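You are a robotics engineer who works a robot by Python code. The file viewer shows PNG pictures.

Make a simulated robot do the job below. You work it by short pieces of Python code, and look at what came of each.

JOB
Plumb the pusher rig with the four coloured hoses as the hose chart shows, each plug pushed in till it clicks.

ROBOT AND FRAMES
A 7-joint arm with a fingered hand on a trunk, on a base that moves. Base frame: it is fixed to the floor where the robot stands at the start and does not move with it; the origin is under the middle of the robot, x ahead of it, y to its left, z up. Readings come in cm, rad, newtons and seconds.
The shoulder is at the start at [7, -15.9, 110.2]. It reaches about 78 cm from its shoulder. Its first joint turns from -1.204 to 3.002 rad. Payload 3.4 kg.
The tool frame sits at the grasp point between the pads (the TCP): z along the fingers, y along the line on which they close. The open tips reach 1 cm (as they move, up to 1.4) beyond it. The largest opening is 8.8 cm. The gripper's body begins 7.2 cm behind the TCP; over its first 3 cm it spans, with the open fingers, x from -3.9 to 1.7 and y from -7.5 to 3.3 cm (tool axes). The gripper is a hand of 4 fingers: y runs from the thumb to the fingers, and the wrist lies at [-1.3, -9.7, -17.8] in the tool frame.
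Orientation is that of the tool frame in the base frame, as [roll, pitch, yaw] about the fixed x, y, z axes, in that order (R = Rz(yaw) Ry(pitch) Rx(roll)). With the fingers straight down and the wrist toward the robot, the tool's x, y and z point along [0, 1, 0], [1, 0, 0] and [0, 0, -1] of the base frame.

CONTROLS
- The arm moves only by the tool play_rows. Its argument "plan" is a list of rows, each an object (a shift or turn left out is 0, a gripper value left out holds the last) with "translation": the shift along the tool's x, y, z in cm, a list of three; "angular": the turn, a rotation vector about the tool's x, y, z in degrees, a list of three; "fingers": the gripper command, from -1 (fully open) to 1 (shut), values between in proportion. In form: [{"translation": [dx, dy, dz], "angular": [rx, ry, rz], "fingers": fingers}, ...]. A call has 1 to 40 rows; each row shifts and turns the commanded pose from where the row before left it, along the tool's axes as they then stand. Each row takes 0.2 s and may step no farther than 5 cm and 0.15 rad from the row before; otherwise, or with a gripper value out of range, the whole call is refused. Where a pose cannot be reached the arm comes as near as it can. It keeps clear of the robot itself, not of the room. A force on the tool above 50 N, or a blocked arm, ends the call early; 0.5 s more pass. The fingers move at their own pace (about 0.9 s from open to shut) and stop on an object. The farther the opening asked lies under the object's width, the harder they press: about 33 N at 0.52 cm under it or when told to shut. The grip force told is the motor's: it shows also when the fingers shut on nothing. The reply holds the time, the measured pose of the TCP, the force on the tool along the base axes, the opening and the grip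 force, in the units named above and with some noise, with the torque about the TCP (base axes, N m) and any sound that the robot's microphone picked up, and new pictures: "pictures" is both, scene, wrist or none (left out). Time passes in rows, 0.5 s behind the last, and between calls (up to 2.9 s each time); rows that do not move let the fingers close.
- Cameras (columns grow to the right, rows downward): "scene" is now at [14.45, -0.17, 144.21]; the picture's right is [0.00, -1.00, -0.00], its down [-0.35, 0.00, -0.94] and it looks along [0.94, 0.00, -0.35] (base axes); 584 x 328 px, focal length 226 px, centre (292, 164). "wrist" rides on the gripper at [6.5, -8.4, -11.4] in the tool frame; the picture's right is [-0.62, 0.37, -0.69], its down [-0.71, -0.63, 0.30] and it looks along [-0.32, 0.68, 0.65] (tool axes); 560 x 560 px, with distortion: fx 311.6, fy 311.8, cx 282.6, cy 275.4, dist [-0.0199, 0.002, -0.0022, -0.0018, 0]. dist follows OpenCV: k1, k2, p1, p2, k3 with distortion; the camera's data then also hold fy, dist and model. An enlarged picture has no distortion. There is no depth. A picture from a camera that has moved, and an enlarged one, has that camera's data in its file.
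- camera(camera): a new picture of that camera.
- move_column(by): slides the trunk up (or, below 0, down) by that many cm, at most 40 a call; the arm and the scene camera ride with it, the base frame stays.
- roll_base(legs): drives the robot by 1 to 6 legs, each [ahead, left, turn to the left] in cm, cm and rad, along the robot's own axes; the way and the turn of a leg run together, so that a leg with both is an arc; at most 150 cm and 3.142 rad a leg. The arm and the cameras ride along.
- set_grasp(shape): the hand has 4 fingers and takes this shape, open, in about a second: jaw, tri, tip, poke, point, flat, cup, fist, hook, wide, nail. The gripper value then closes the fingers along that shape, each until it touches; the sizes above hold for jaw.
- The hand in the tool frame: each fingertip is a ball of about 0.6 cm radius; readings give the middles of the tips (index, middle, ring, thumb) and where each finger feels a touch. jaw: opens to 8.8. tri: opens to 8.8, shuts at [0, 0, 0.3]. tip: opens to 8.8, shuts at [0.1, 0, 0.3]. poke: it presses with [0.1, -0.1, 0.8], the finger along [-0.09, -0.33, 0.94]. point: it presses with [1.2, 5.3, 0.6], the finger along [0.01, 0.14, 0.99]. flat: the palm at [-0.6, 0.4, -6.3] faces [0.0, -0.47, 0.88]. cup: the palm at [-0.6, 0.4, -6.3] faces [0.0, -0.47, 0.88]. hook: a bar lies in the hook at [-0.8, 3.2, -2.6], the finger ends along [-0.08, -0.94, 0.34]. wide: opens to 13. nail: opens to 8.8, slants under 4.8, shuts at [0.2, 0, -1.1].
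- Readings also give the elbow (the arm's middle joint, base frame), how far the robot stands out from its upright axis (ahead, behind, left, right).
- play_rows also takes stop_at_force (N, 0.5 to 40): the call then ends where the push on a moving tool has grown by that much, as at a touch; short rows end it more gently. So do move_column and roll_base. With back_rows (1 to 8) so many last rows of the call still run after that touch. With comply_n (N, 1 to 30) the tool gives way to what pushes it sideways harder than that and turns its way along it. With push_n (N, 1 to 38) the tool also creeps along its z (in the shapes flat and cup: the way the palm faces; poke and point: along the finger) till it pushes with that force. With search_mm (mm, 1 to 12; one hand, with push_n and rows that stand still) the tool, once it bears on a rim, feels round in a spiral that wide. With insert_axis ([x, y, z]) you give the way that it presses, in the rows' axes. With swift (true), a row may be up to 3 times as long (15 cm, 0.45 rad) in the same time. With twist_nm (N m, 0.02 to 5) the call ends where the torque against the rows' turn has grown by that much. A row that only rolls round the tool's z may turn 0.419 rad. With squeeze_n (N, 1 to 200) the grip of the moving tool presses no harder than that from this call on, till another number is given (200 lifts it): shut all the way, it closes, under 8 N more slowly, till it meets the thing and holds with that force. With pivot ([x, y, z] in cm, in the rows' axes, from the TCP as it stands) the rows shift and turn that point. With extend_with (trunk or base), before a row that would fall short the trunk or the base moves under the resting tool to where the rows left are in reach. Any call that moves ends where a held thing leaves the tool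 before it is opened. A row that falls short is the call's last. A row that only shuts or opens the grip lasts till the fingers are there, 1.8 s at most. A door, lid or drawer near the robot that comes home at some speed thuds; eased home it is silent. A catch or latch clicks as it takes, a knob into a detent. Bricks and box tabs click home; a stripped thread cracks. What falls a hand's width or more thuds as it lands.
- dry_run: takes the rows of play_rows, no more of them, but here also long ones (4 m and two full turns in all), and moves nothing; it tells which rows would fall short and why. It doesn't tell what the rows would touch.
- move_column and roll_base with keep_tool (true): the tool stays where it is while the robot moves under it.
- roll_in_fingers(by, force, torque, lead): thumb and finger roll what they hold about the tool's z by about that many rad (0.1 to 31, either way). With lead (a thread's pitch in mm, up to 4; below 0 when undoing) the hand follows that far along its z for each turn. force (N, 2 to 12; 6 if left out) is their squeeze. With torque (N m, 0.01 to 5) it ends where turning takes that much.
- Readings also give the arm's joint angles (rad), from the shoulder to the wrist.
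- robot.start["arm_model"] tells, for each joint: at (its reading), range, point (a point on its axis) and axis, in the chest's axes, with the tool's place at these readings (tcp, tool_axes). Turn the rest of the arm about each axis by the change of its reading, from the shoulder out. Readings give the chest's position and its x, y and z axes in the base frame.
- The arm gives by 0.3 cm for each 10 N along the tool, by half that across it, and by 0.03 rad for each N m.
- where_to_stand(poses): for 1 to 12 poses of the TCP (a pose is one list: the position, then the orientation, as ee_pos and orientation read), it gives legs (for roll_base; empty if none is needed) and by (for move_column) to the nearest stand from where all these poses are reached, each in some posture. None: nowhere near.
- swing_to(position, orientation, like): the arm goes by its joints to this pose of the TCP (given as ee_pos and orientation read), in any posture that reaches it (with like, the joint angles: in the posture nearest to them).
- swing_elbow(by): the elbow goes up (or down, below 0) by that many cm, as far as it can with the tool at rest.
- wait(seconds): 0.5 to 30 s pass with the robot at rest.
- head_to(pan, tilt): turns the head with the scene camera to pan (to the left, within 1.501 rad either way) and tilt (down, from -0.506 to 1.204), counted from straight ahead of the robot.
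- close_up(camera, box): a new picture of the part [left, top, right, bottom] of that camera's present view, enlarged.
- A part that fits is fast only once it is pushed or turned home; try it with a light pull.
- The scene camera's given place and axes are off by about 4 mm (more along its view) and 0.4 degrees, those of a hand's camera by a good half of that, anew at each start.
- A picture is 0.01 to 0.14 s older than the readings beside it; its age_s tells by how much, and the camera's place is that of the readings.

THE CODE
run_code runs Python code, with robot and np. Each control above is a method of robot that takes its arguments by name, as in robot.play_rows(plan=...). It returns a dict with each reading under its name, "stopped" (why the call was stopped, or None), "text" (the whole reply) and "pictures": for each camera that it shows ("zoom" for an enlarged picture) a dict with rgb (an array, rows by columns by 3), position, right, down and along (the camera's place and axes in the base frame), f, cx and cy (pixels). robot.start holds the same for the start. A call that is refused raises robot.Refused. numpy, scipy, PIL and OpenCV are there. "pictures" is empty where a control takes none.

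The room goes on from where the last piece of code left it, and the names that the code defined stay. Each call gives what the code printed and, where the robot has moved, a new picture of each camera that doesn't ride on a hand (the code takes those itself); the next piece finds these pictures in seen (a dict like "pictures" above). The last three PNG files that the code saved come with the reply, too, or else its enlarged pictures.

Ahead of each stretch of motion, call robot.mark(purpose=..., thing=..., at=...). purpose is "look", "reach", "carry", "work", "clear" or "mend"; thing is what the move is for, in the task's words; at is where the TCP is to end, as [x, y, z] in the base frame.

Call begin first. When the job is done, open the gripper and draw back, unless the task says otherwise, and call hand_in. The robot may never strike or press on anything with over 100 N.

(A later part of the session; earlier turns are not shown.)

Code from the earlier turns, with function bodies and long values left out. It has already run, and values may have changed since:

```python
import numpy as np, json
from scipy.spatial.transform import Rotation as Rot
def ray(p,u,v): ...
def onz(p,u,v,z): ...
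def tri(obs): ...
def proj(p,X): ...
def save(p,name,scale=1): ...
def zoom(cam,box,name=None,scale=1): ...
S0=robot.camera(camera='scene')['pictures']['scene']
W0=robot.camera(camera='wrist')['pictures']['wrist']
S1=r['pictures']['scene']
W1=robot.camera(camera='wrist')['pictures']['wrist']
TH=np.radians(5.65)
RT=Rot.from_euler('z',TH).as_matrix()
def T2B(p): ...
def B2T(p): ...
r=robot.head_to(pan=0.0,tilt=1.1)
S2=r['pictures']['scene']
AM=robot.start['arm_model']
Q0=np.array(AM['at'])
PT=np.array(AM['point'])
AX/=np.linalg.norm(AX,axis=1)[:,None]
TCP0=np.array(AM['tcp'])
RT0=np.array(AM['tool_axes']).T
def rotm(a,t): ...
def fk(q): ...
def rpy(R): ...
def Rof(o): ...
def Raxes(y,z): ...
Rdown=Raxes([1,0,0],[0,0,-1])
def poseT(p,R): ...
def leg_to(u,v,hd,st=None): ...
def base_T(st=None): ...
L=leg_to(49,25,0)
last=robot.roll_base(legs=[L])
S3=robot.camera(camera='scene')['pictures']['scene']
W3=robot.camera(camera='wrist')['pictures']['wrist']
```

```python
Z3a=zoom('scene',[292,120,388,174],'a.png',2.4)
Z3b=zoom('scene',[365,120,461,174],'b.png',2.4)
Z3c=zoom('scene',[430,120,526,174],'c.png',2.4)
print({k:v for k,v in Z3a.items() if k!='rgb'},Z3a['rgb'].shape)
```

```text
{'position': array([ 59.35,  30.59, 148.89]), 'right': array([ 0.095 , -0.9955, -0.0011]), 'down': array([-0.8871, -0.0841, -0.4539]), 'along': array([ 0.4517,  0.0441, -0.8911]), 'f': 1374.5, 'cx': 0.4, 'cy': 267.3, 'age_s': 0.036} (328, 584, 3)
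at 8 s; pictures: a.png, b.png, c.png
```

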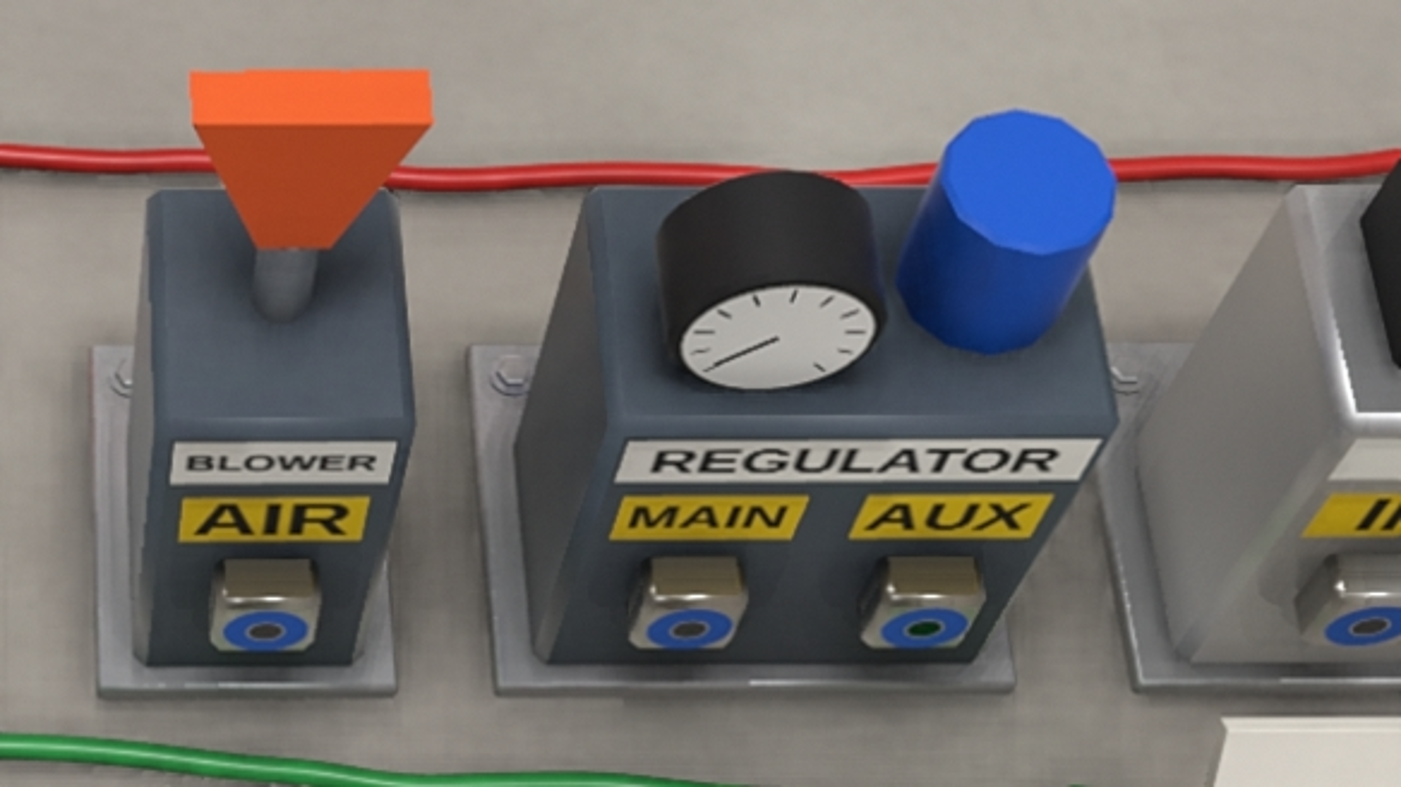

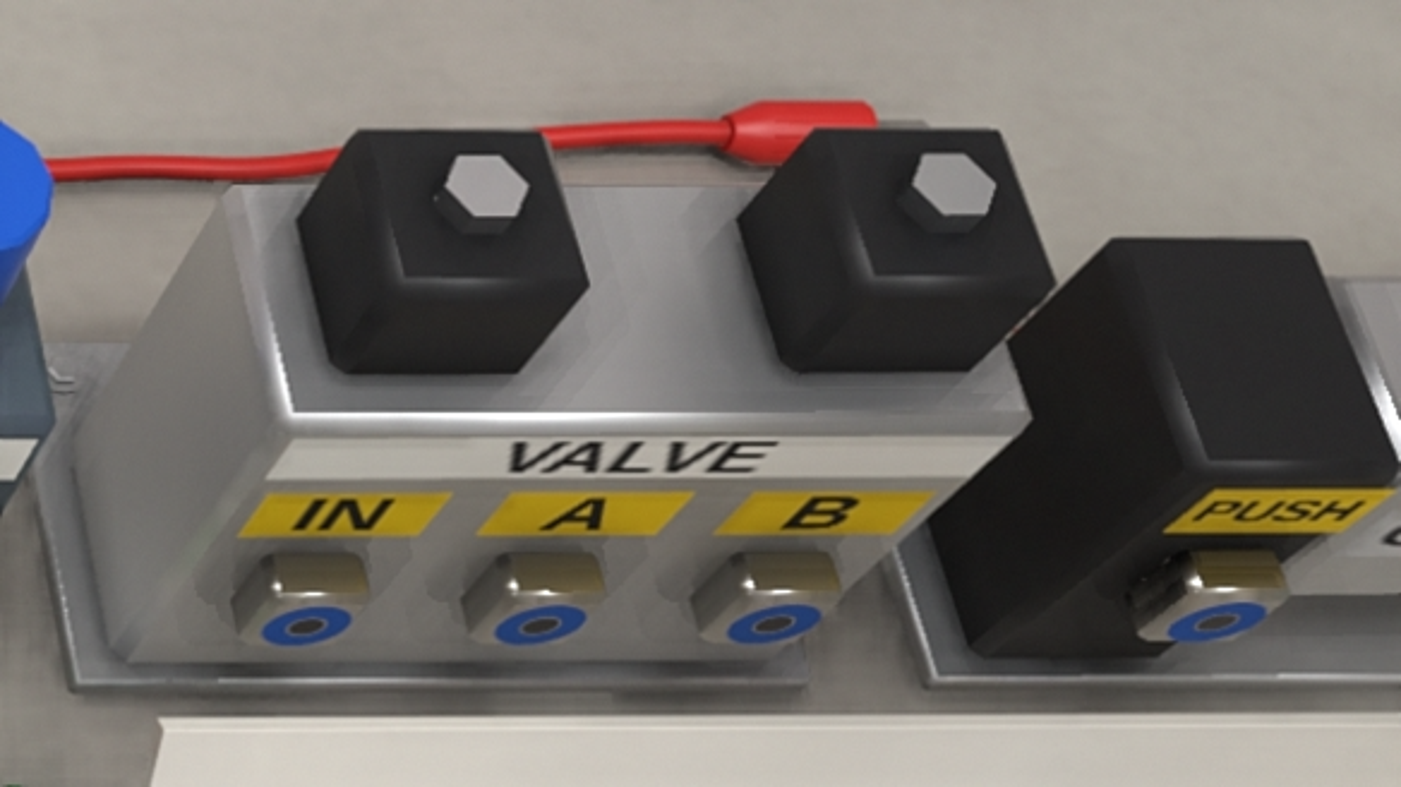

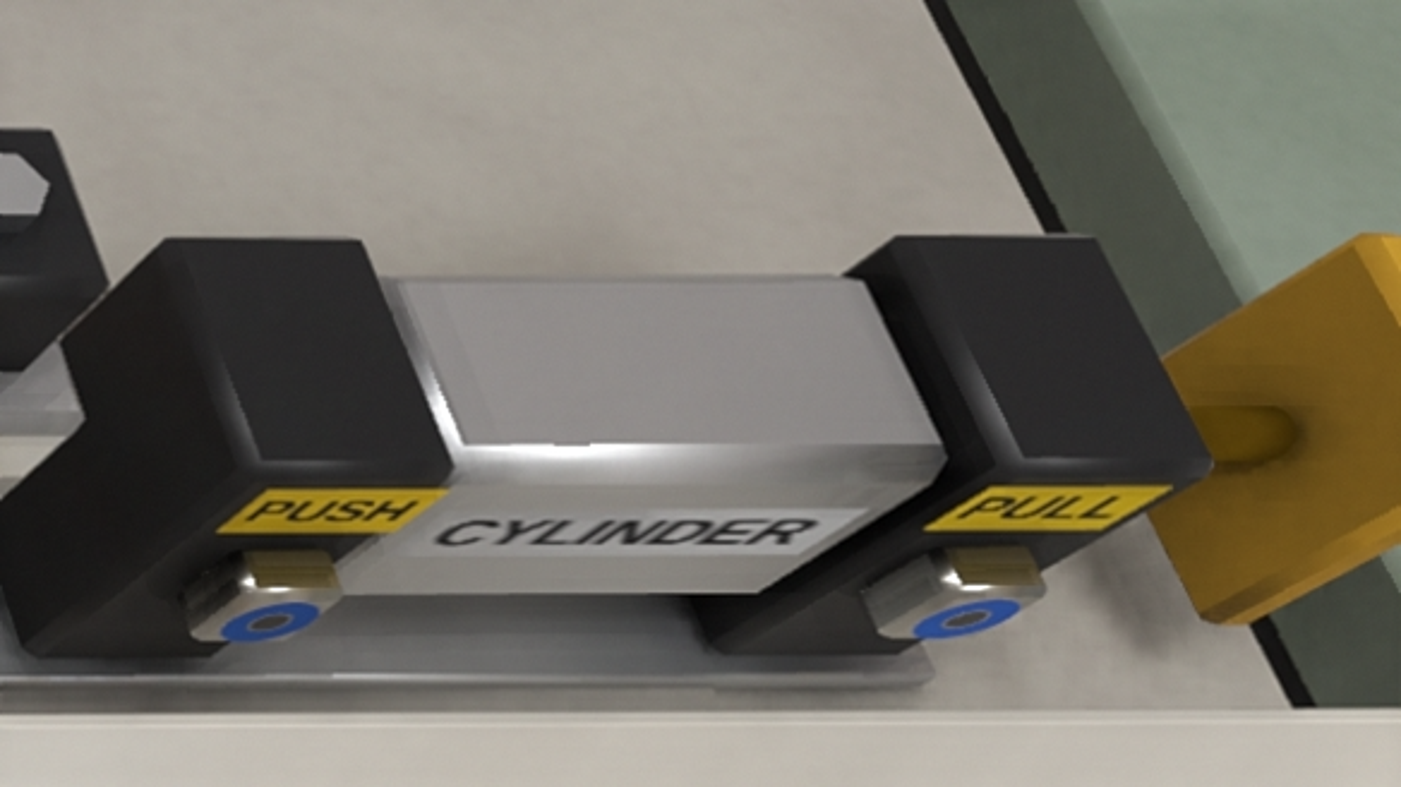

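```python
def triT(obs):
    X,e=tri(obs); return B2T(X).round(2),e
def onzT(p,u,v,z): return B2T(onz(p,u,v,z))
def onuT(p,u,v,U):
    o,d=ray(p,u,v);o=B2T(o);d=B2T(d);return o+d*(U-o[0])/d[0]
print('AIR',triT([(Z3a,265/2.4,631/2.4),(S0,222.8,228.5)]))
print('PULL',triT([(Z3c,966/2.4,620/2.4),(W0,200+221/4,40+333/4)]))
print('table fl',triT([(S1,283/2.5,497/2.5),(S3,302/2.5,736/2.5),(S2,190/2.5,371/2.5)]))
print('chart tl',triT([(S0,608/2.5,488/2.5),(S1,697/2.5,271/2.5),(Z3a,1223/2.4,718/2.4)]))
print('chart tr',triT([(S0,367,190),(W0,297,26),(S3,1456/2.5,422/2.5)]))
print('blueR',triT([(S3,1118/2.5,247/2.5),(W3,384/1.5,479/1.5),(W0,200+305/4,40+165/4)]))
print('blueL',triT([(S3,762/2.5,248/2.5),(W3,57/1.5,145/1.5),(S0,584/2.5,503/2.5)]))
print('yelR',triT([(S3,957/2.5,272/2.5),(W3,228/1.5,365/1.5)]))
print('greenL',triT([(S3,505/2.5,395/2.5),(S0,345/2.5,590/2.5)]))
Z3d=zoom('wrist',[0,250,140,390],'a.png',1.8)
Z3e=zoom('wrist',[120,220,220,350],'b.png',1.8)
Z3f=zoom('scene',[185,140,245,174],'c.png',2)
```

```text
AIR (array([93.71, 19.1 , 87.08]), [0.11, 0.11])
PULL (array([ 94.39, -39.18,  86.63]), [0.44, 0.44])
table fl (array([58.74, 68.72, 81.95]), [0.08, 0.06, 0.14])
chart tl (array([ 81.43,   8.  , 108.29]), [0.13, 0.16, 0.11])
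chart tr (array([ 81.69, -33.98, 108.23]), [0.2, 0.55, 0.42])
blueR (array([124.1 , -35.9 ,  82.77]), [0.59, 0.39, 0.3])
blueL (array([124.49,  19.58,  82.  ]), [0.13, 0.11, 0.13])
yelR (array([119.9 , -10.05,  81.7 ]), [0.15, 0.15])
greenL (array([97.98, 54.75, 82.77]), [0.3, 0.3])
at 8 s; pictures: a.png, b.png, c.png
```

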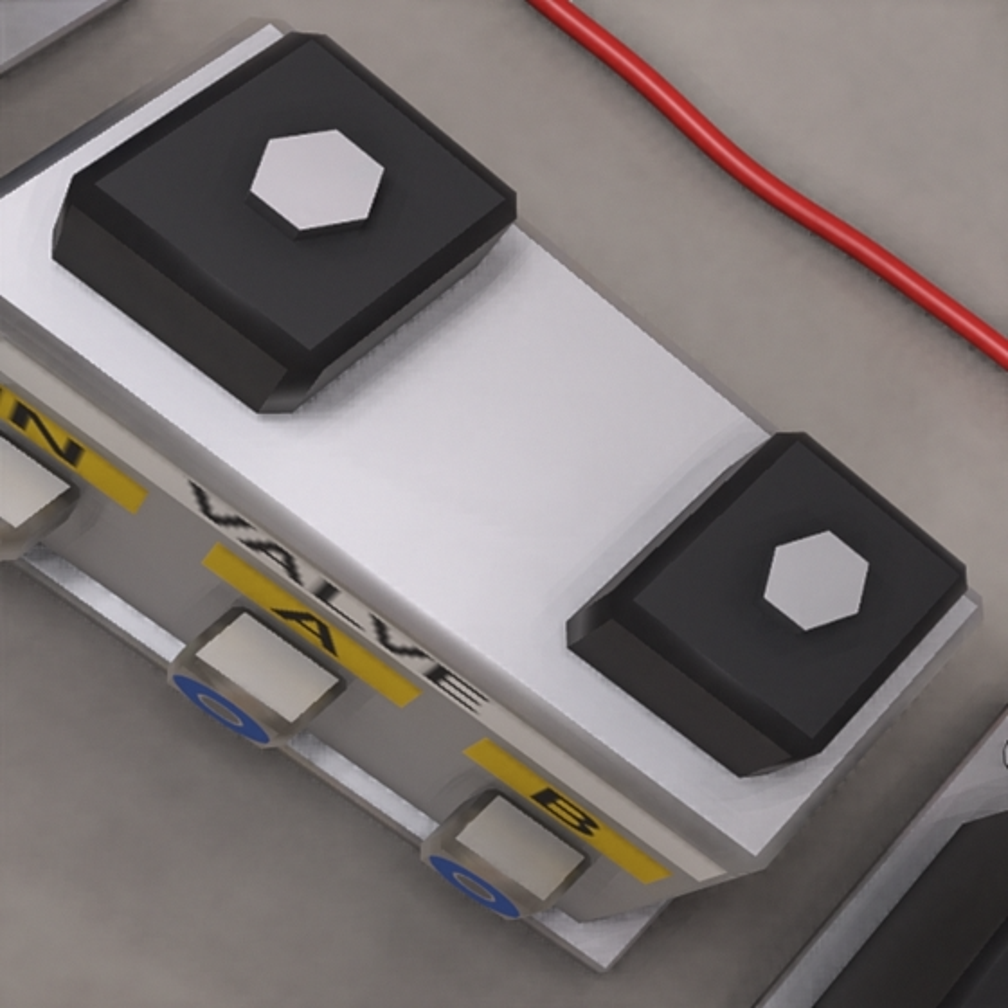

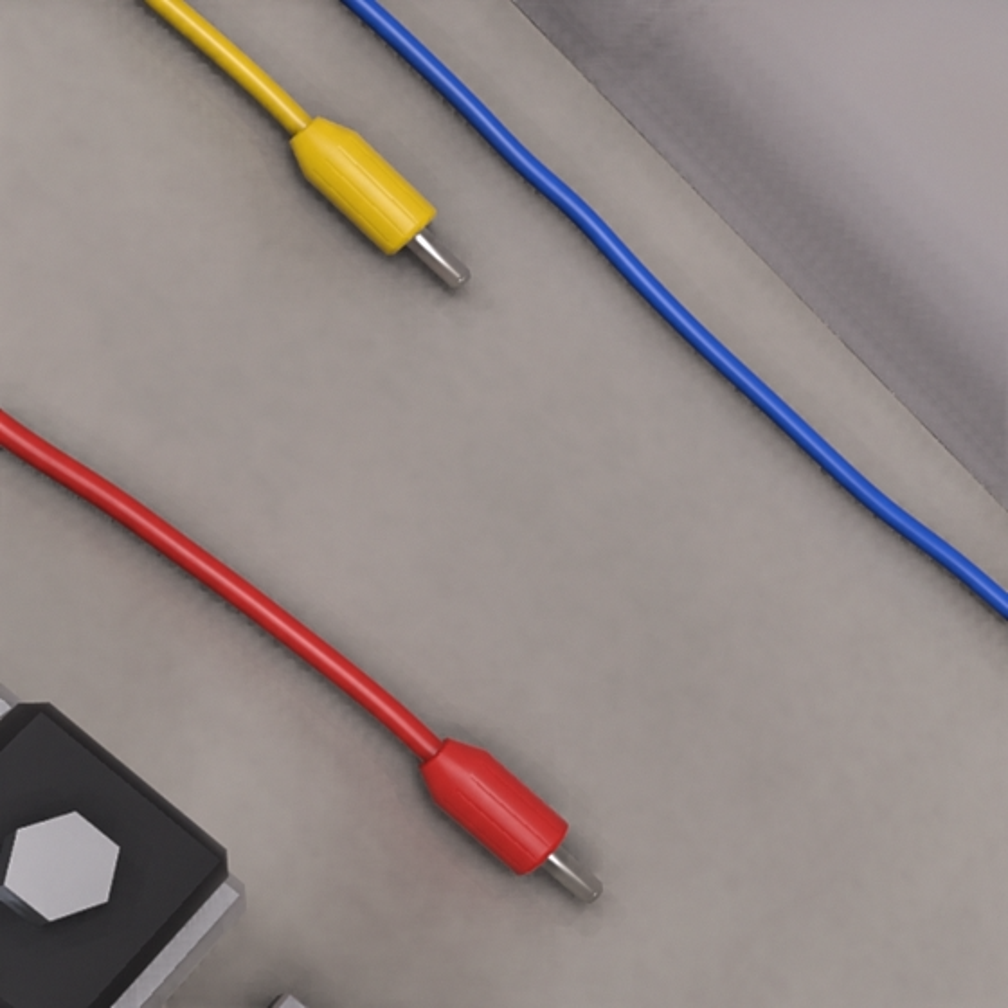

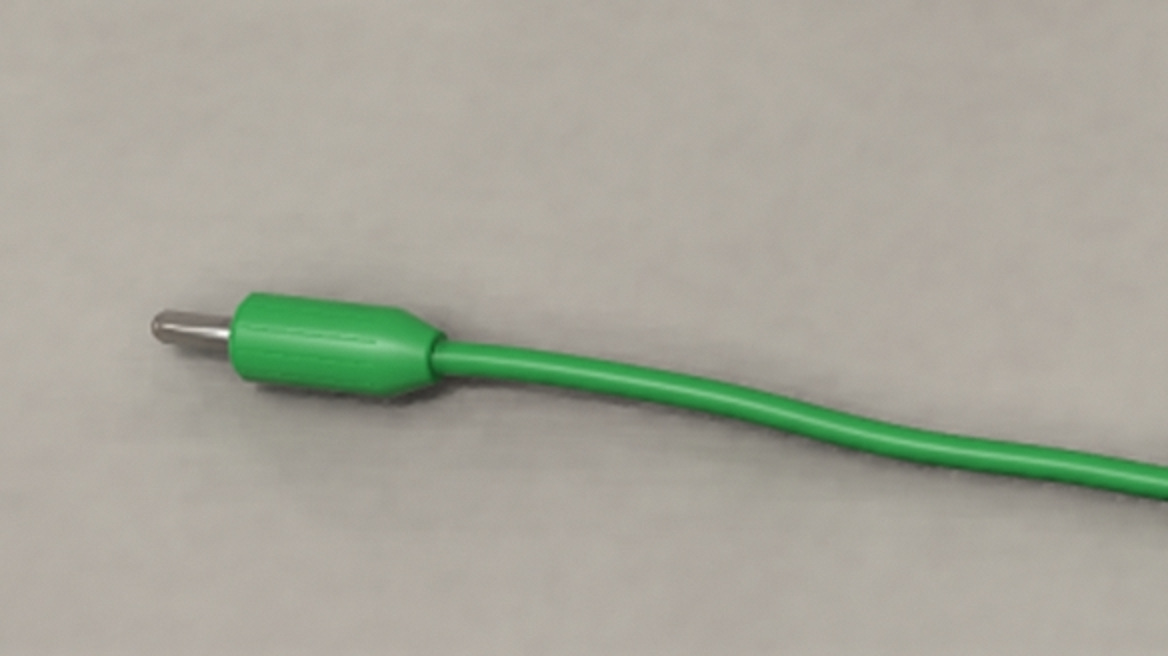

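```python
zc=82.0
def m(p,s,pts,z): return {k:onzT(p,u/s,v/s,z) for k,(u,v) in pts.items()}
a=m(Z3e,1.8,dict(rear=(432,752),cyl=(465,778),front=(545,848),tip=(597,893),w1=(520,872),w2=(568,825)),zc)
for k in a: print(k,a[k].round(2))
a=m(Z3f,2,dict(rear=(436,355),cyl=(385,351),front=(243,336),tip=(153,326),w1=(320,300),w2=(312,388)),zc)
for k in a: print(k,a[k].round(2))
print('A',triT([(Z3b,540/2.4,625/2.4),(Z3d,221/1.8,709/1.8)]))
print('B',triT([(Z3b,774/2.4,624/2.4),(Z3d,474/1.8,887/1.8)]))
print('nut1',triT([(Z3b,487/2.4,186/2.4),(Z3d,317/1.8,180/1.8)]))
print('nut2',triT([(Z3b,953/2.4,185/2.4),(Z3d,816/1.8,580/1.8)]))
print('valve top fr',triT([(Z3b,1025/2.4,410/2.4),(Z3d,757/1.8,853/1.8)]))
print('plate fr',triT([(Z3b,805/2.4,680/2.4),(Z3d,605/1.8,965/1.8)]))
print('red rear',triT([(Z3b,728/2.4,134/2.4),(Z3e,432/1.8,752/1.8)]))
robot.mark(purpose='reach',thing='green hose',at=[92,65,90])
last=robot.set_grasp(shape='tri')
print(last['text'])
W4=robot.camera(camera='wrist')['pictures']['wrist']; save(W4,'a.png',1.5)
zoom('scene',[480,0,584,110],'b.png',2)
```

```text
rear [110.23 -20.27  82.  ]
cyl [110.29 -21.23  82.  ]
front [110.31 -23.72  82.  ]
tip [110.33 -25.36  82.  ]
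w1 [109.48 -23.61  82.  ]
w2 [111.1 -23.8  82. ]
rear [98.37 53.   82.  ]
cyl [98.45 53.91 82.  ]
front [98.76 56.44 82.  ]
tip [98.96 58.05 82.  ]
w1 [99.47 55.22 82.  ]
w2 [97.72 55.05 82.  ]
A (array([94.21, -9.93, 85.93]), [0.2, 0.2])
B (array([ 94.29, -15.09,  85.75]), [0.23, 0.23])
nut1 (array([98.47, -5.32, 96.29]), [0.11, 0.11])
nut2 (array([ 98.72, -14.63,  95.85]), [0.15, 0.15])
valve top fr (array([ 95.99, -17.52,  91.87]), [0.19, 0.19])
plate fr (array([ 95.37, -18.51,  80.85]), [0.22, 0.22])
red rear (array([110.81, -20.47,  80.84]), [0.04, 0.04])
time_s: 9.0
ee_pos: [94.92, -7.5, 123.92]
orientation: [-3.14, -0.001, 1.667]
ft_force: [-0.1, -0.9, 0.7]
moment: [0.0, -0.02, 0.04]
opening: 8.62
grip_force: 0.1
shape: tri
fingertips: [[0.7, 4.88, 0.25], [-0.66, 5.01, 0.35], [-2.18, -0.65, -4.18], [0.01, -5.05, 0.12]]
joint angles: [2.964, 0.129, -0.806, 1.658, 0.648, -0.894, -1.124]
elbow: [63.96, 9.53, 147.5]
trunk travel left (down, up): [-83.2, 0.8]
robot x, y, heading: [47.94, 29.2, 0.1]
stands out: [49.5, 25.6, 25.8, 47.9]
chest position: [48.03, 29.48, 120.91]
chest axes: [[0.9955, 0.0952, -0.0002], [-0.0952, 0.9955, 0.0014], [0.0003, -0.0014, 1.0]]
head pan, tilt: [0.0, 1.1]
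at 9 s; pictures: scene, a.png, b.png
```

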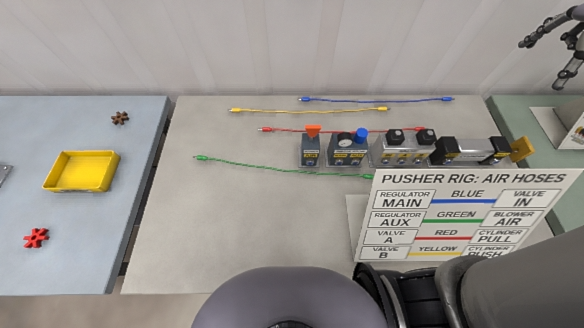

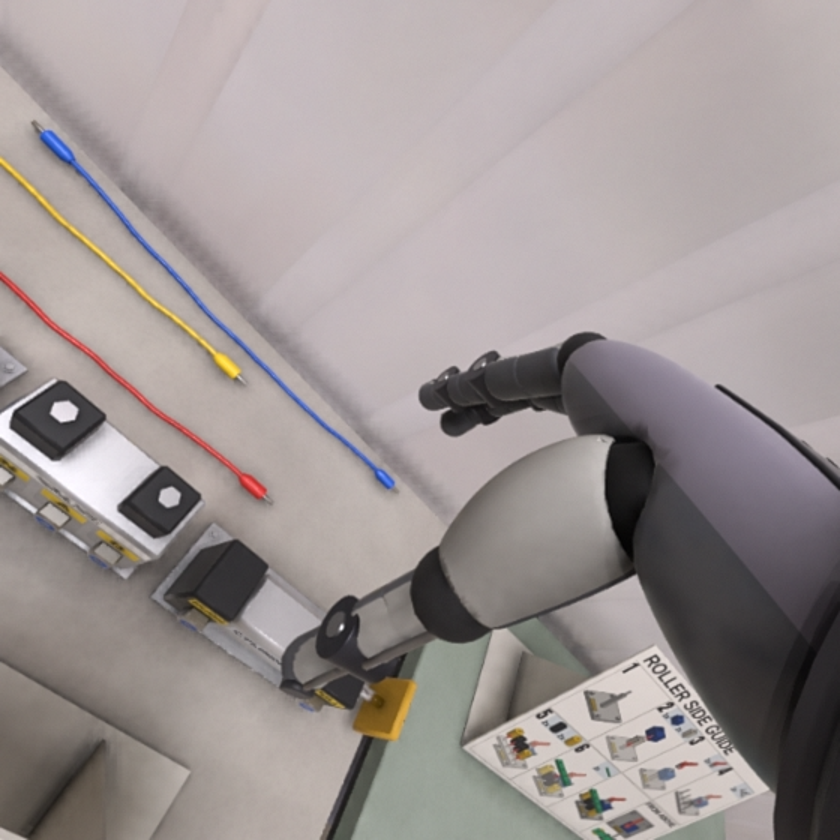

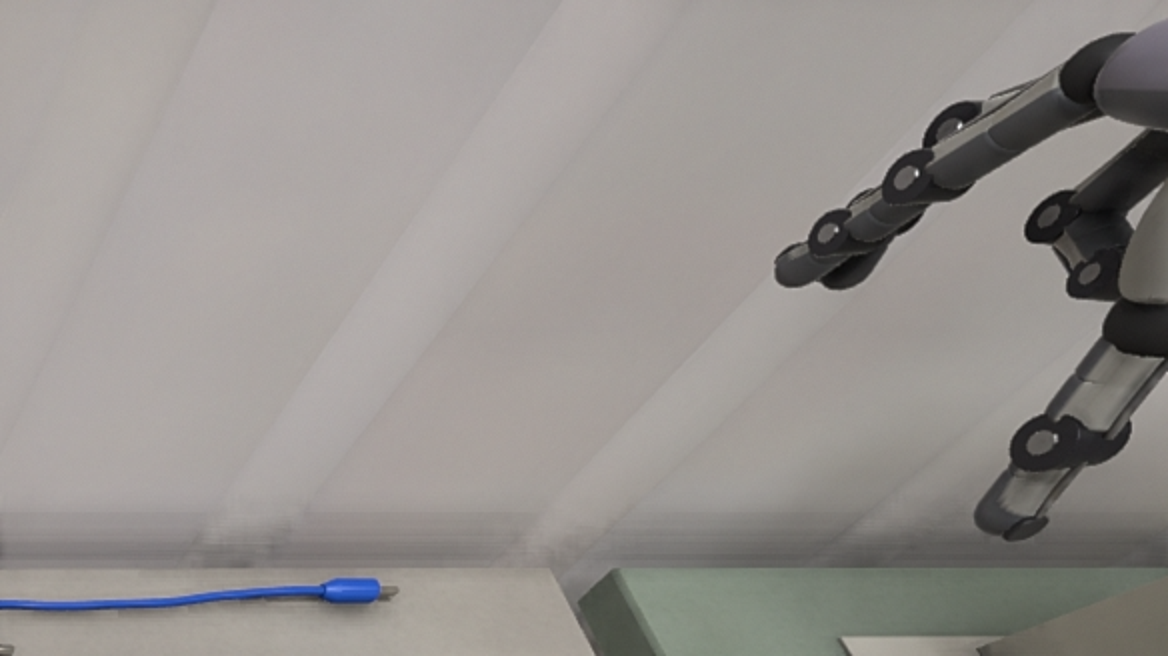

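```python
from scipy.optimize import least_squares
OBS=[]  # (pic, cam, name, u, v, sigma_px)
def ob(p,cam,name,u,v,s=1.0,sig=0.5): OBS.append((p,cam,name,u/s,v/s,sig))
# stand 0
ob(S0,'s','AIR',222.8,228.5,1,0.25); ob(Z3a,'s','AIR',265,631,2.4,1)
ob(W0,'w','PULL',200+221/4,40+333/4,1,0.3); ob(Z3c,'s','PULL',966,620,2.4,1); ob(W1,'w','PULL',340,229,1.5,0.8)
ob(Z3a,'s','MAIN',688,629,2.4,1);ob(Z3a,'s','AUX',923,628,2.4,1);ob(Z3b,'s','IN',306,626,2.4,1);ob(Z3b,'s','PUSH',1217,622,2.4,1)
ob(Z3b,'s','A',540,625,2.4,1);ob(Z3d,'w','A',221,709,1.8,1.5);ob(Z3b,'s','B',774,624,2.4,1);ob(Z3d,'w','B',474,887,1.8,1.5)
ob(Z3b,'s','nut1',487,186,2.4,1);ob(Z3d,'w','nut1',317,180,1.8,1.5);ob(Z3b,'s','nut2',953,185,2.4,1);ob(Z3d,'w','nut2',816,580,1.8,1.5)
ob(Z3b,'s','redrear',728,134,2.4,2);ob(Z3e,'w','redrear',432,752,1.8,2)
ob(S0,'s','ctl',608,488,2.5,0.6);ob(S1,'s','ctl',697,271,2.5,0.6);ob(Z3a,'s','ctl',1223,718,2.4,1.5);ob(S2,'s','ctl',597,51,2.5,0.6)
ob(S0,'s','ctr',916,475,2.5,0.6);ob(W0,'w','ctr',297,26,1,1);ob(S3,'s','ctr',1456,422,2.5,0.8);ob(S1,'s','ctr',1002,280,2.5,0.6);ob(W1,'w','ctr',368,126,1.5,0.8);ob(S2,'s','ctr',938,33,2.5,0.6)
ob(S1,'s','tfl',283,497,2.5,0.8);ob(S3,'s','tfl',302,736,2.5,0.8);ob(S2,'s','tfl',190,371,2.5,0.8)
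ob(S0,'s','tfr',1094,750,2.5,0.8);ob(S1,'s','tfr',1103,533,2.5,0.8);ob(W0,'w','tfr',585/2.8,100+518/2.8,1,0.8);ob(W1,'w','tfr',266,455,1.5,1);ob(S2,'s','tfr',1030,301,2.5,0.8)
ob(S3,'s','bR',1118,247,2.5,0.6);ob(W3,'w','bR',384,479,1.5,0.7);ob(W0,'w','bR',200+305/4,40+165/4,1,0.5);ob(S1,'s','bR',913,273,2.5,0.7)
ob(S3,'s','bL',762,248,2.5,0.6);ob(W3,'w','bL',57,145,1.5,1);ob(S0,'s','bL',584,503,2.5,0.6);ob(S1,'s','bL',670,266,2.5,0.7)
ob(S3,'s','yR',957,272,2.5,0.6);ob(W3,'w','yR',228,365,1.5,0.7)
ob(S3,'s','yL',589,275,2.5,0.6);ob(S0,'s','yL',210+(186/1.5-292)*60/328,215+(195/1.5-164)*60/328,1,0.3);ob(S1,'s','yL',546,276,2.5,0.7);ob(S2,'s','yL',423,83,2.5,0.7)
ob(S3,'s','rL',666,323,2.5,0.6);ob(S0,'s','rL',210+(345/1.5-292)*60/328,215+(265/1.5-164)*60/328,1,0.3);ob(S1,'s','rL',591,301,2.5,0.7);ob(S2,'s','rL',485,110,2.5,0.7)
ob(Z3f,'s','gL',335,345,2,2);ob(S0,'s','gL',120+68*160/584,170+240*160/584,1,0.3);ob(S1,'s','gL',471,332,2.5,0.7);ob(S2,'s','gL',350,161,2.5,0.7)
ob(W0,'w','foot',579/2.8,100+97/2.8,1,0.5);ob(W3,'w','foot',190,771,1.5,0.7);ob(W1,'w','foot',269,246,1.5,1)
CAL={'s':np.zeros(6),'w':np.zeros(6)}
def corr(p,cam,c=None):
    c=CAL[cam] if c is None else c
    R=np.column_stack([p['right'],p['down'],p['along']]);U,_,Vt=np.linalg.svd(R);R=U@Vt
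    R2=R@Rot.from_rotvec(c[3:]).as_matrix()
    q={k:v for k,v in p.items()}
    q['position']=np.array(p['position'])+R@c[:3];q['right'],q['down'],q['along']=R2.T
    return q
PORTS=['AIR','MAIN','AUX','IN','A','B','PUSH','PULL']
FLAT=['bR','bL','yR','yL','rL','gL','redrear']
def BA(verbose=True,extra=None):
    names=sorted({o[2] for o in OBS})
    X0=[]
    for n in names:
        oo=[(o[0],o[3],o[4]) for o in OBS if o[2]==n]
        X0.append(B2T(tri(oo)[0]) if len(oo)>1 and np.ptp([o[0]['position'] for o in oo],axis=0).max()>3 else onuT(*oo[0],94.2))
    x0=np.r_[np.zeros(12),94.2,86,0,80.2,np.ravel(X0)]
    def f(x):
        cal={'s':x[:6],'w':x[6:12]};U,Zp,sl,zt=x[12:16];X=dict(zip(names,x[16:].reshape(-1,3)));r=[];cache={}
        for p,cam,n,u,v,sig in OBS:
            if id(p) not in cache: cache[id(p)]=corr(p,cam,cal[cam])
            q=cache[id(p)];d=np.linalg.norm(T2B(X[n])-q['position'])
            s=np.hypot(sig,p['f']*np.hypot(0.04/d,0.0007))
            r+=list((proj(q,T2B(X[n]))-[u,v])/s)
        r+=list(x[:3]/[0.3,0.3,0.5])+list(x[3:6]/0.006)+list(x[6:9]/0.2)+list(x[9:12]/0.0035)
        for n in PORTS: r+=[(X[n][0]-U-sl*X[n][1])/0.02,(X[n][2]-Zp)/0.02]
        for n in FLAT:
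            if n in X: r.append((X[n][2]-zt-0.8)/0.08)
        for n in ['tfl','tfr']: r.append((X[n][2]-zt)/0.1)
        r.append((X['foot'][2]-zt-0.3)/0.2)
        if extra: r+=extra(X,cal)
        return np.array(r)
    s=least_squares(f,x0,loss='soft_l1')
    CAL['s']=s.x[:6];CAL['w']=s.x[6:12]
    X=dict(zip(names,s.x[16:].reshape(-1,3)))
    if verbose:
        C=np.linalg.inv(s.jac.T@s.jac);sd=np.sqrt(np.diag(C))
        print('cost',s.cost,len(s.fun));print('s',s.x[:3].round(2),np.degrees(s.x[3:6]).round(2));print('w',s.x[6:9].round(2),np.degrees(s.x[9:12]).round(2))
        print('U,Zp,slope,zt',s.x[12:16].round(3),sd[12:16].round(3))
        for n in names: print(n,X[n].round(2))
        for i,o in enumerate(OBS):
            if np.abs(s.fun[2*i:2*i+2]).max()>2.5: print('big',i,o[1],o[2],s.fun[2*i:2*i+2].round(1))
    return X
XT=BA()
```

```text
cost 15.537475085451085 162
s [ 0.05  0.1  -0.16] [ 0.17  0.39 -0.16]
w [-0.08 -0.09  0.56] [-0.12 -0.02  0.03]
U,Zp,slope,zt [ 9.4115e+01  8.6851e+01 -4.0000e-03  8.1805e+01] [0.198 0.204 0.002 0.248]
A [ 94.15 -10.14  86.85]
AIR [94.05 18.45 86.85]
AUX [94.1   4.43 86.85]
B [ 94.17 -15.15  86.85]
IN [94.13 -5.12 86.85]
MAIN [94.08  9.43 86.85]
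PULL [ 94.26 -39.62  86.85]
PUSH [ 94.21 -24.63  86.85]
bL [124.18  18.79  82.6 ]
bR [124.3  -36.26  82.63]
ctl [ 81.59   7.43 108.29]
ctr [ 81.55 -34.36 108.33]
foot [ 85.67 -34.66  81.97]
gL [98.29 54.01 82.61]
nut1 [98.37 -5.61 96.97]
nut2 [ 98.44 -14.64  96.89]
rL [109.93  33.01  82.6 ]
redrear [110.04 -20.22  82.61]
tfl [58.82 68.05 81.8 ]
tfr [ 59.32 -51.43  81.79]
yL [118.73  44.97  82.6 ]
yR [119.48 -10.21  82.61]
at 9 s; pictures: none, as the robot has not moved
```

```python
c3a,c3b,c3c=corr(Z3a,'s'),corr(Z3b,'s'),corr(Z3c,'s')
for n,p,(u,v),U in [('nozzle top L',c3a,(191,97),98.5),('nozzle top R',c3a,(431,97),98.5),('knob top',c3a,(1028,181),98.5),('gauge top',c3a,(770,205),98.0),('blower top fl',c3a,(148,430),95.7),('blower top fr',c3a,(413,430),95.7),('reg top fl',c3a,(612,425),95.7),('reg top fr',c3a,(1115,425),95.7),('valve fl',c3b,(287,425),95.7),('valve fr',c3b,(1030,420),95.7),('push fl',c3c,(248,475),95.7),('push fr',c3c,(453,470),95.7),('pull fl',c3c,(1003,472),95.7),('pull fr',c3c,(1212,468),95.7)]:
    print(n,onuT(p,u/2.4,v/2.4,U).round(1))
print('blower back',onzT(c3a,280/2.4,188/2.4,92.7),'plate back',onzT(c3a,500/2.4,347/2.4,82.2),'plate front',onzT(c3a,700/2.4,690/2.4,82.2))
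c3=corr(S3,'s')
print('table back',onzT(c3,800/2.5,239/2.5,81.8),'foot',onzT(c3,865/2.5,488/2.5,82),'gR',onzT(c3,918/2.5,441/2.5,82.6),'chart bl',onzT(c3,886/2.5,653/2.5,82))
cw=corr(W3,'w')
print('gusset',onzT(cw,105/1.5,742/1.5,82))
print('wall shade',[onzT(cw,u/1.5,v/1.5,81.8).round(1) for u,v in [(0,65),(200,275),(430,520)]])
zoom('scene',[340,160,400,194],'a.png',2)
zoom('wrist',[0,400,160,560],'b.png',1.5)
zoom('scene',[130,70,230,126],'c.png',2)
```

```text
nozzle top L [98.5 20.6 99.6]
nozzle top R [98.5 16.2 99.6]
knob top [98.5  4.4 97. ]
gauge top [98.   9.4 96.9]
blower top fl [95.7 21.1 92.4]
blower top fr [95.7 15.8 92.4]
reg top fl [95.7 11.9 92.6]
reg top fr [95.7  1.8 92.6]
valve fl [95.7 -2.9 92.6]
valve fr [ 95.7 -17.7  92.7]
push fl [ 95.7 -22.4  90.5]
push fr [ 95.7 -26.5  90.7]
pull fl [ 95.7 -37.9  90.7]
pull fr [ 95.7 -42.1  90.8]
blower back [101.31545123  18.27287397  92.7       ] plate back [104.07549445  12.04171208  82.2       ] plate front [94.93520112  8.18234068 82.2       ]
table back [126.77517997  12.78913406  81.8       ] foot [85.35505722  7.2269369  82.        ] gR [91.47425587 -0.16256713 82.6       ] chart bl [66.43556079  7.07252908 82.        ]
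gusset [ 84.55556485 -26.40892675  82.        ]
wall shade [array([126.8,  28.5,  81.8]), array([126.6,   0.2,  81.8]), array([125.7, -47.4,  81.8])]
at 9 s; pictures: a.png, b.png, c.png
```

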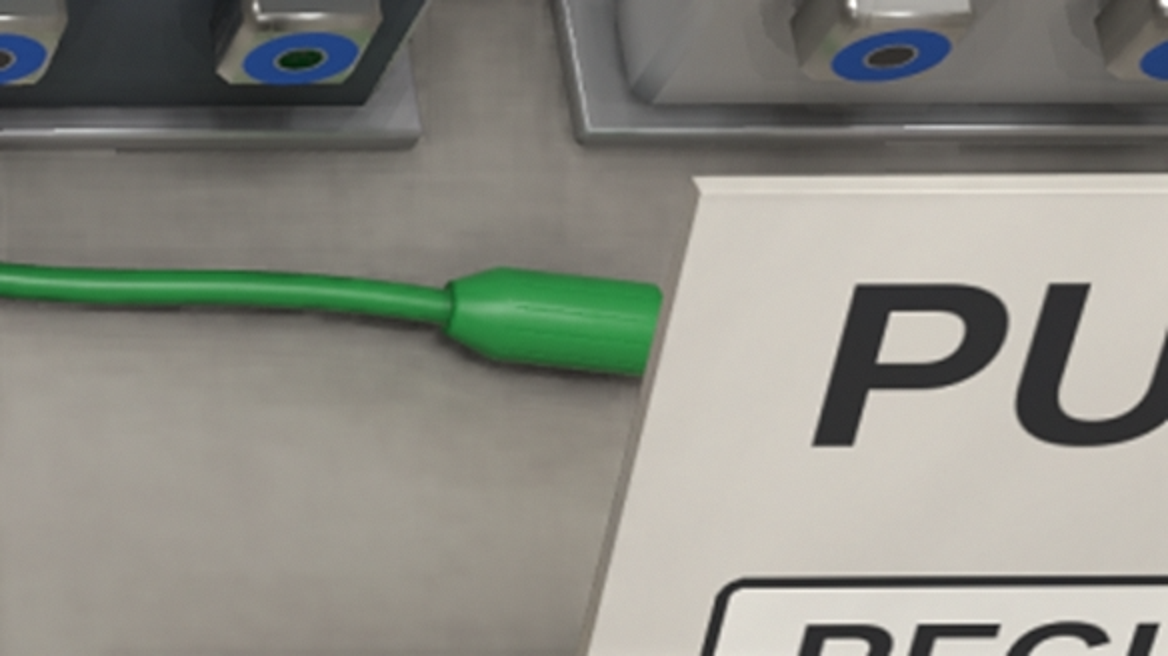

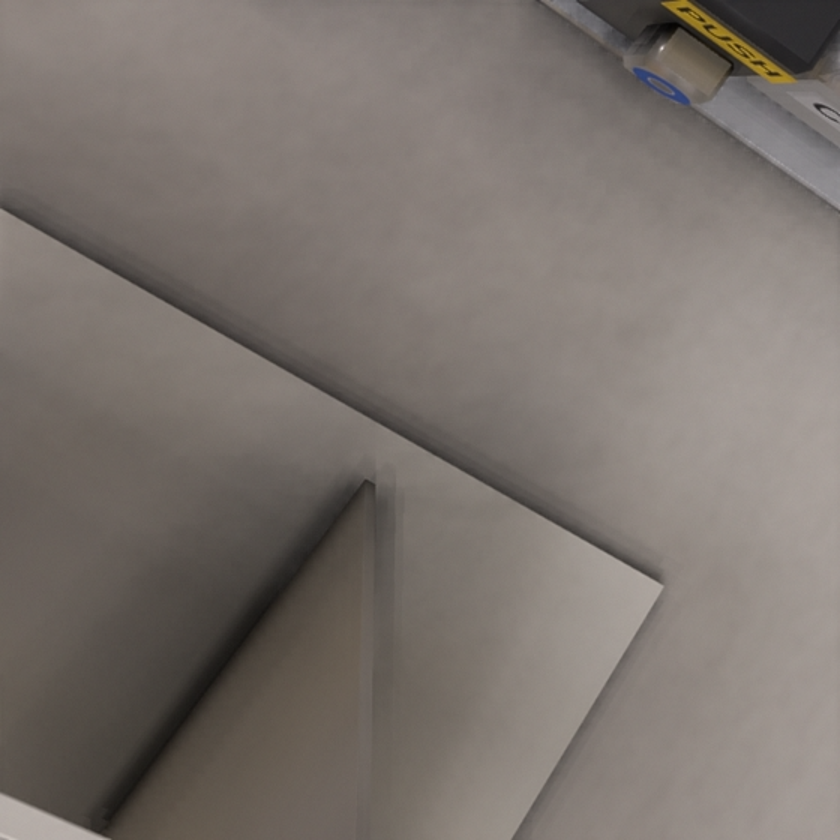

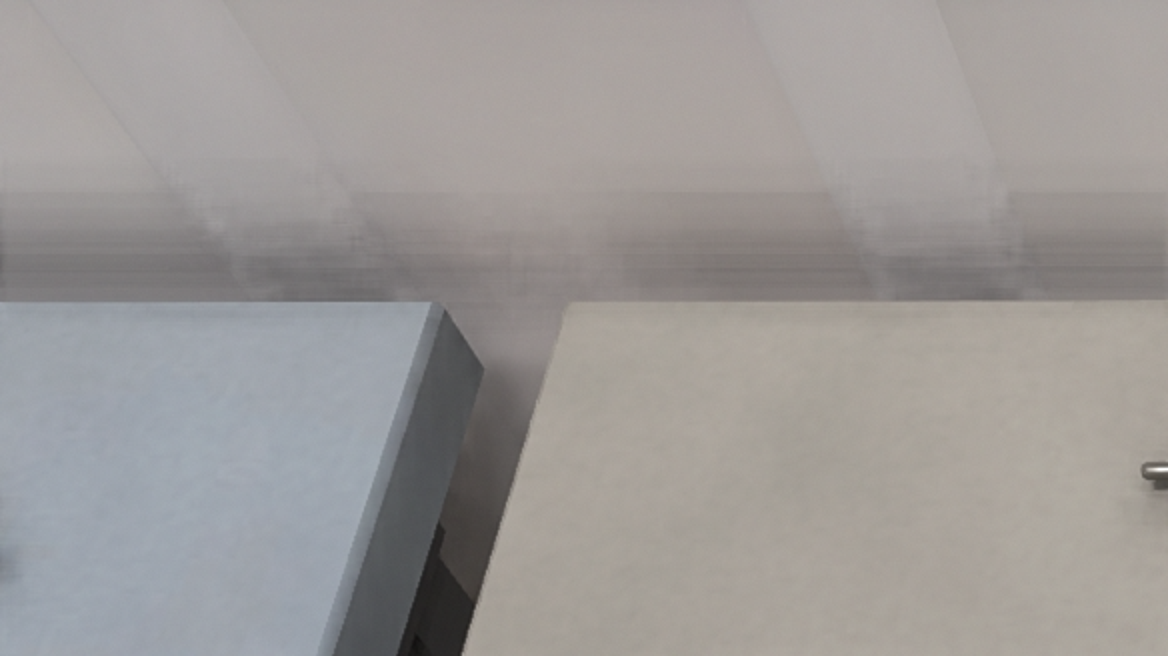

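```python
from scipy.spatial.transform import Slerp
ZT=81.7; UP=94.15; ZP=86.8
PV=dict(AIR=18.45,MAIN=9.43,AUX=4.43,IN=-5.12,A=-10.14,B=-15.15,PUSH=-24.63,PULL=-39.62)
def curT(st=None):
    st=st or last
    return B2T(st['ee_pos']), RT.T@Rof(st['orientation'])
def Rg(yaw,case,pitch=0,roll=0):
    """tool orientation (table frame) holding a plug whose pin has this yaw (deg); case A: pin along -x, B: pin along +x.
    roll>0 raises the wrist side (about tool x); pitch>0 leans the hand back from the pin"""
    d=np.array([np.cos(np.radians(yaw)),np.sin(np.radians(yaw)),0]);x=d if case=='B' else -d
    z=np.array([0,0,-1.]);R=np.column_stack([x,np.cross(z,x),z])
    return R@Rot.from_euler('x',roll,degrees=True).as_matrix()@Rot.from_euler('y',pitch if case=='B' else -pitch,degrees=True).as_matrix()
print((Rg(0,'B',0,20)@[-1.3,-9.7,-17.8]).round(1),(Rg(0,'B',10,0)@[-1.3,-9.7,-17.8]).round(1),(Rg(0,'A',10,0)@[-1.3,-9.7,-17.8]).round(1))
def rows_from(poses,p0,R0,fing=None):
    rows=[];p,R=p0,R0
    for i,(p1,R1) in enumerate(poses):
        row={'translation':[float(a) for a in R.T@(p1-p)],'angular':[float(a) for a in np.degrees(Rot.from_matrix(R.T@R1).as_rotvec())]}
        if fing is not None and fing[i] is not None: row['fingers']=float(fing[i])
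        rows.append(row);p,R=p1,R1
    return rows
p0,R0=curT();print(p0,R0.round(3))
d=robot.dry_run(plan=[{'translation':[4,0,0]}]*5)
print(d)
```

```text
[-1.3  3.  20. ] [-4.4  9.7 17.3] [-1.8 -9.7 17.8]
[ 93.7204805  -16.80856728 123.92      ] [[ 0.002  1.    -0.002]
 [ 1.    -0.002  0.001]
 [ 0.001 -0.002 -1.   ]]
{'stopped': None, 'text': "would fall short: row 3, 4, 5 (row 3: the arm would meet the robot's body; short by 2.3 cm and 0.0 rad; another posture of the arm reaches the last pose; with extend_with the robot looks for a place from which the rows are in reach)\nfingertips at the last pose, as now bent (base frame): [[97.7, 13.6, 123.7], [97.9, 12.3, 123.6], [92.5, 10.2, 128.1], [87.9, 12.0, 123.8]]", 'would fall short': "row 3, 4, 5 (row 3: the arm would meet the robot's body; short by 2.3 cm and 0.0 rad; another posture of the arm reaches the last pose; with extend_with the robot looks for a place from which the rows are in reach)", 'fingertips at the last pose, as now bent (base frame)': [[97.7, 13.6, 123.7], [97.9, 12.3, 123.6], [92.5, 10.2, 128.1], [87.9, 12.0, 123.8]], 'pictures': {}}
at 9 s; pictures: scene
```

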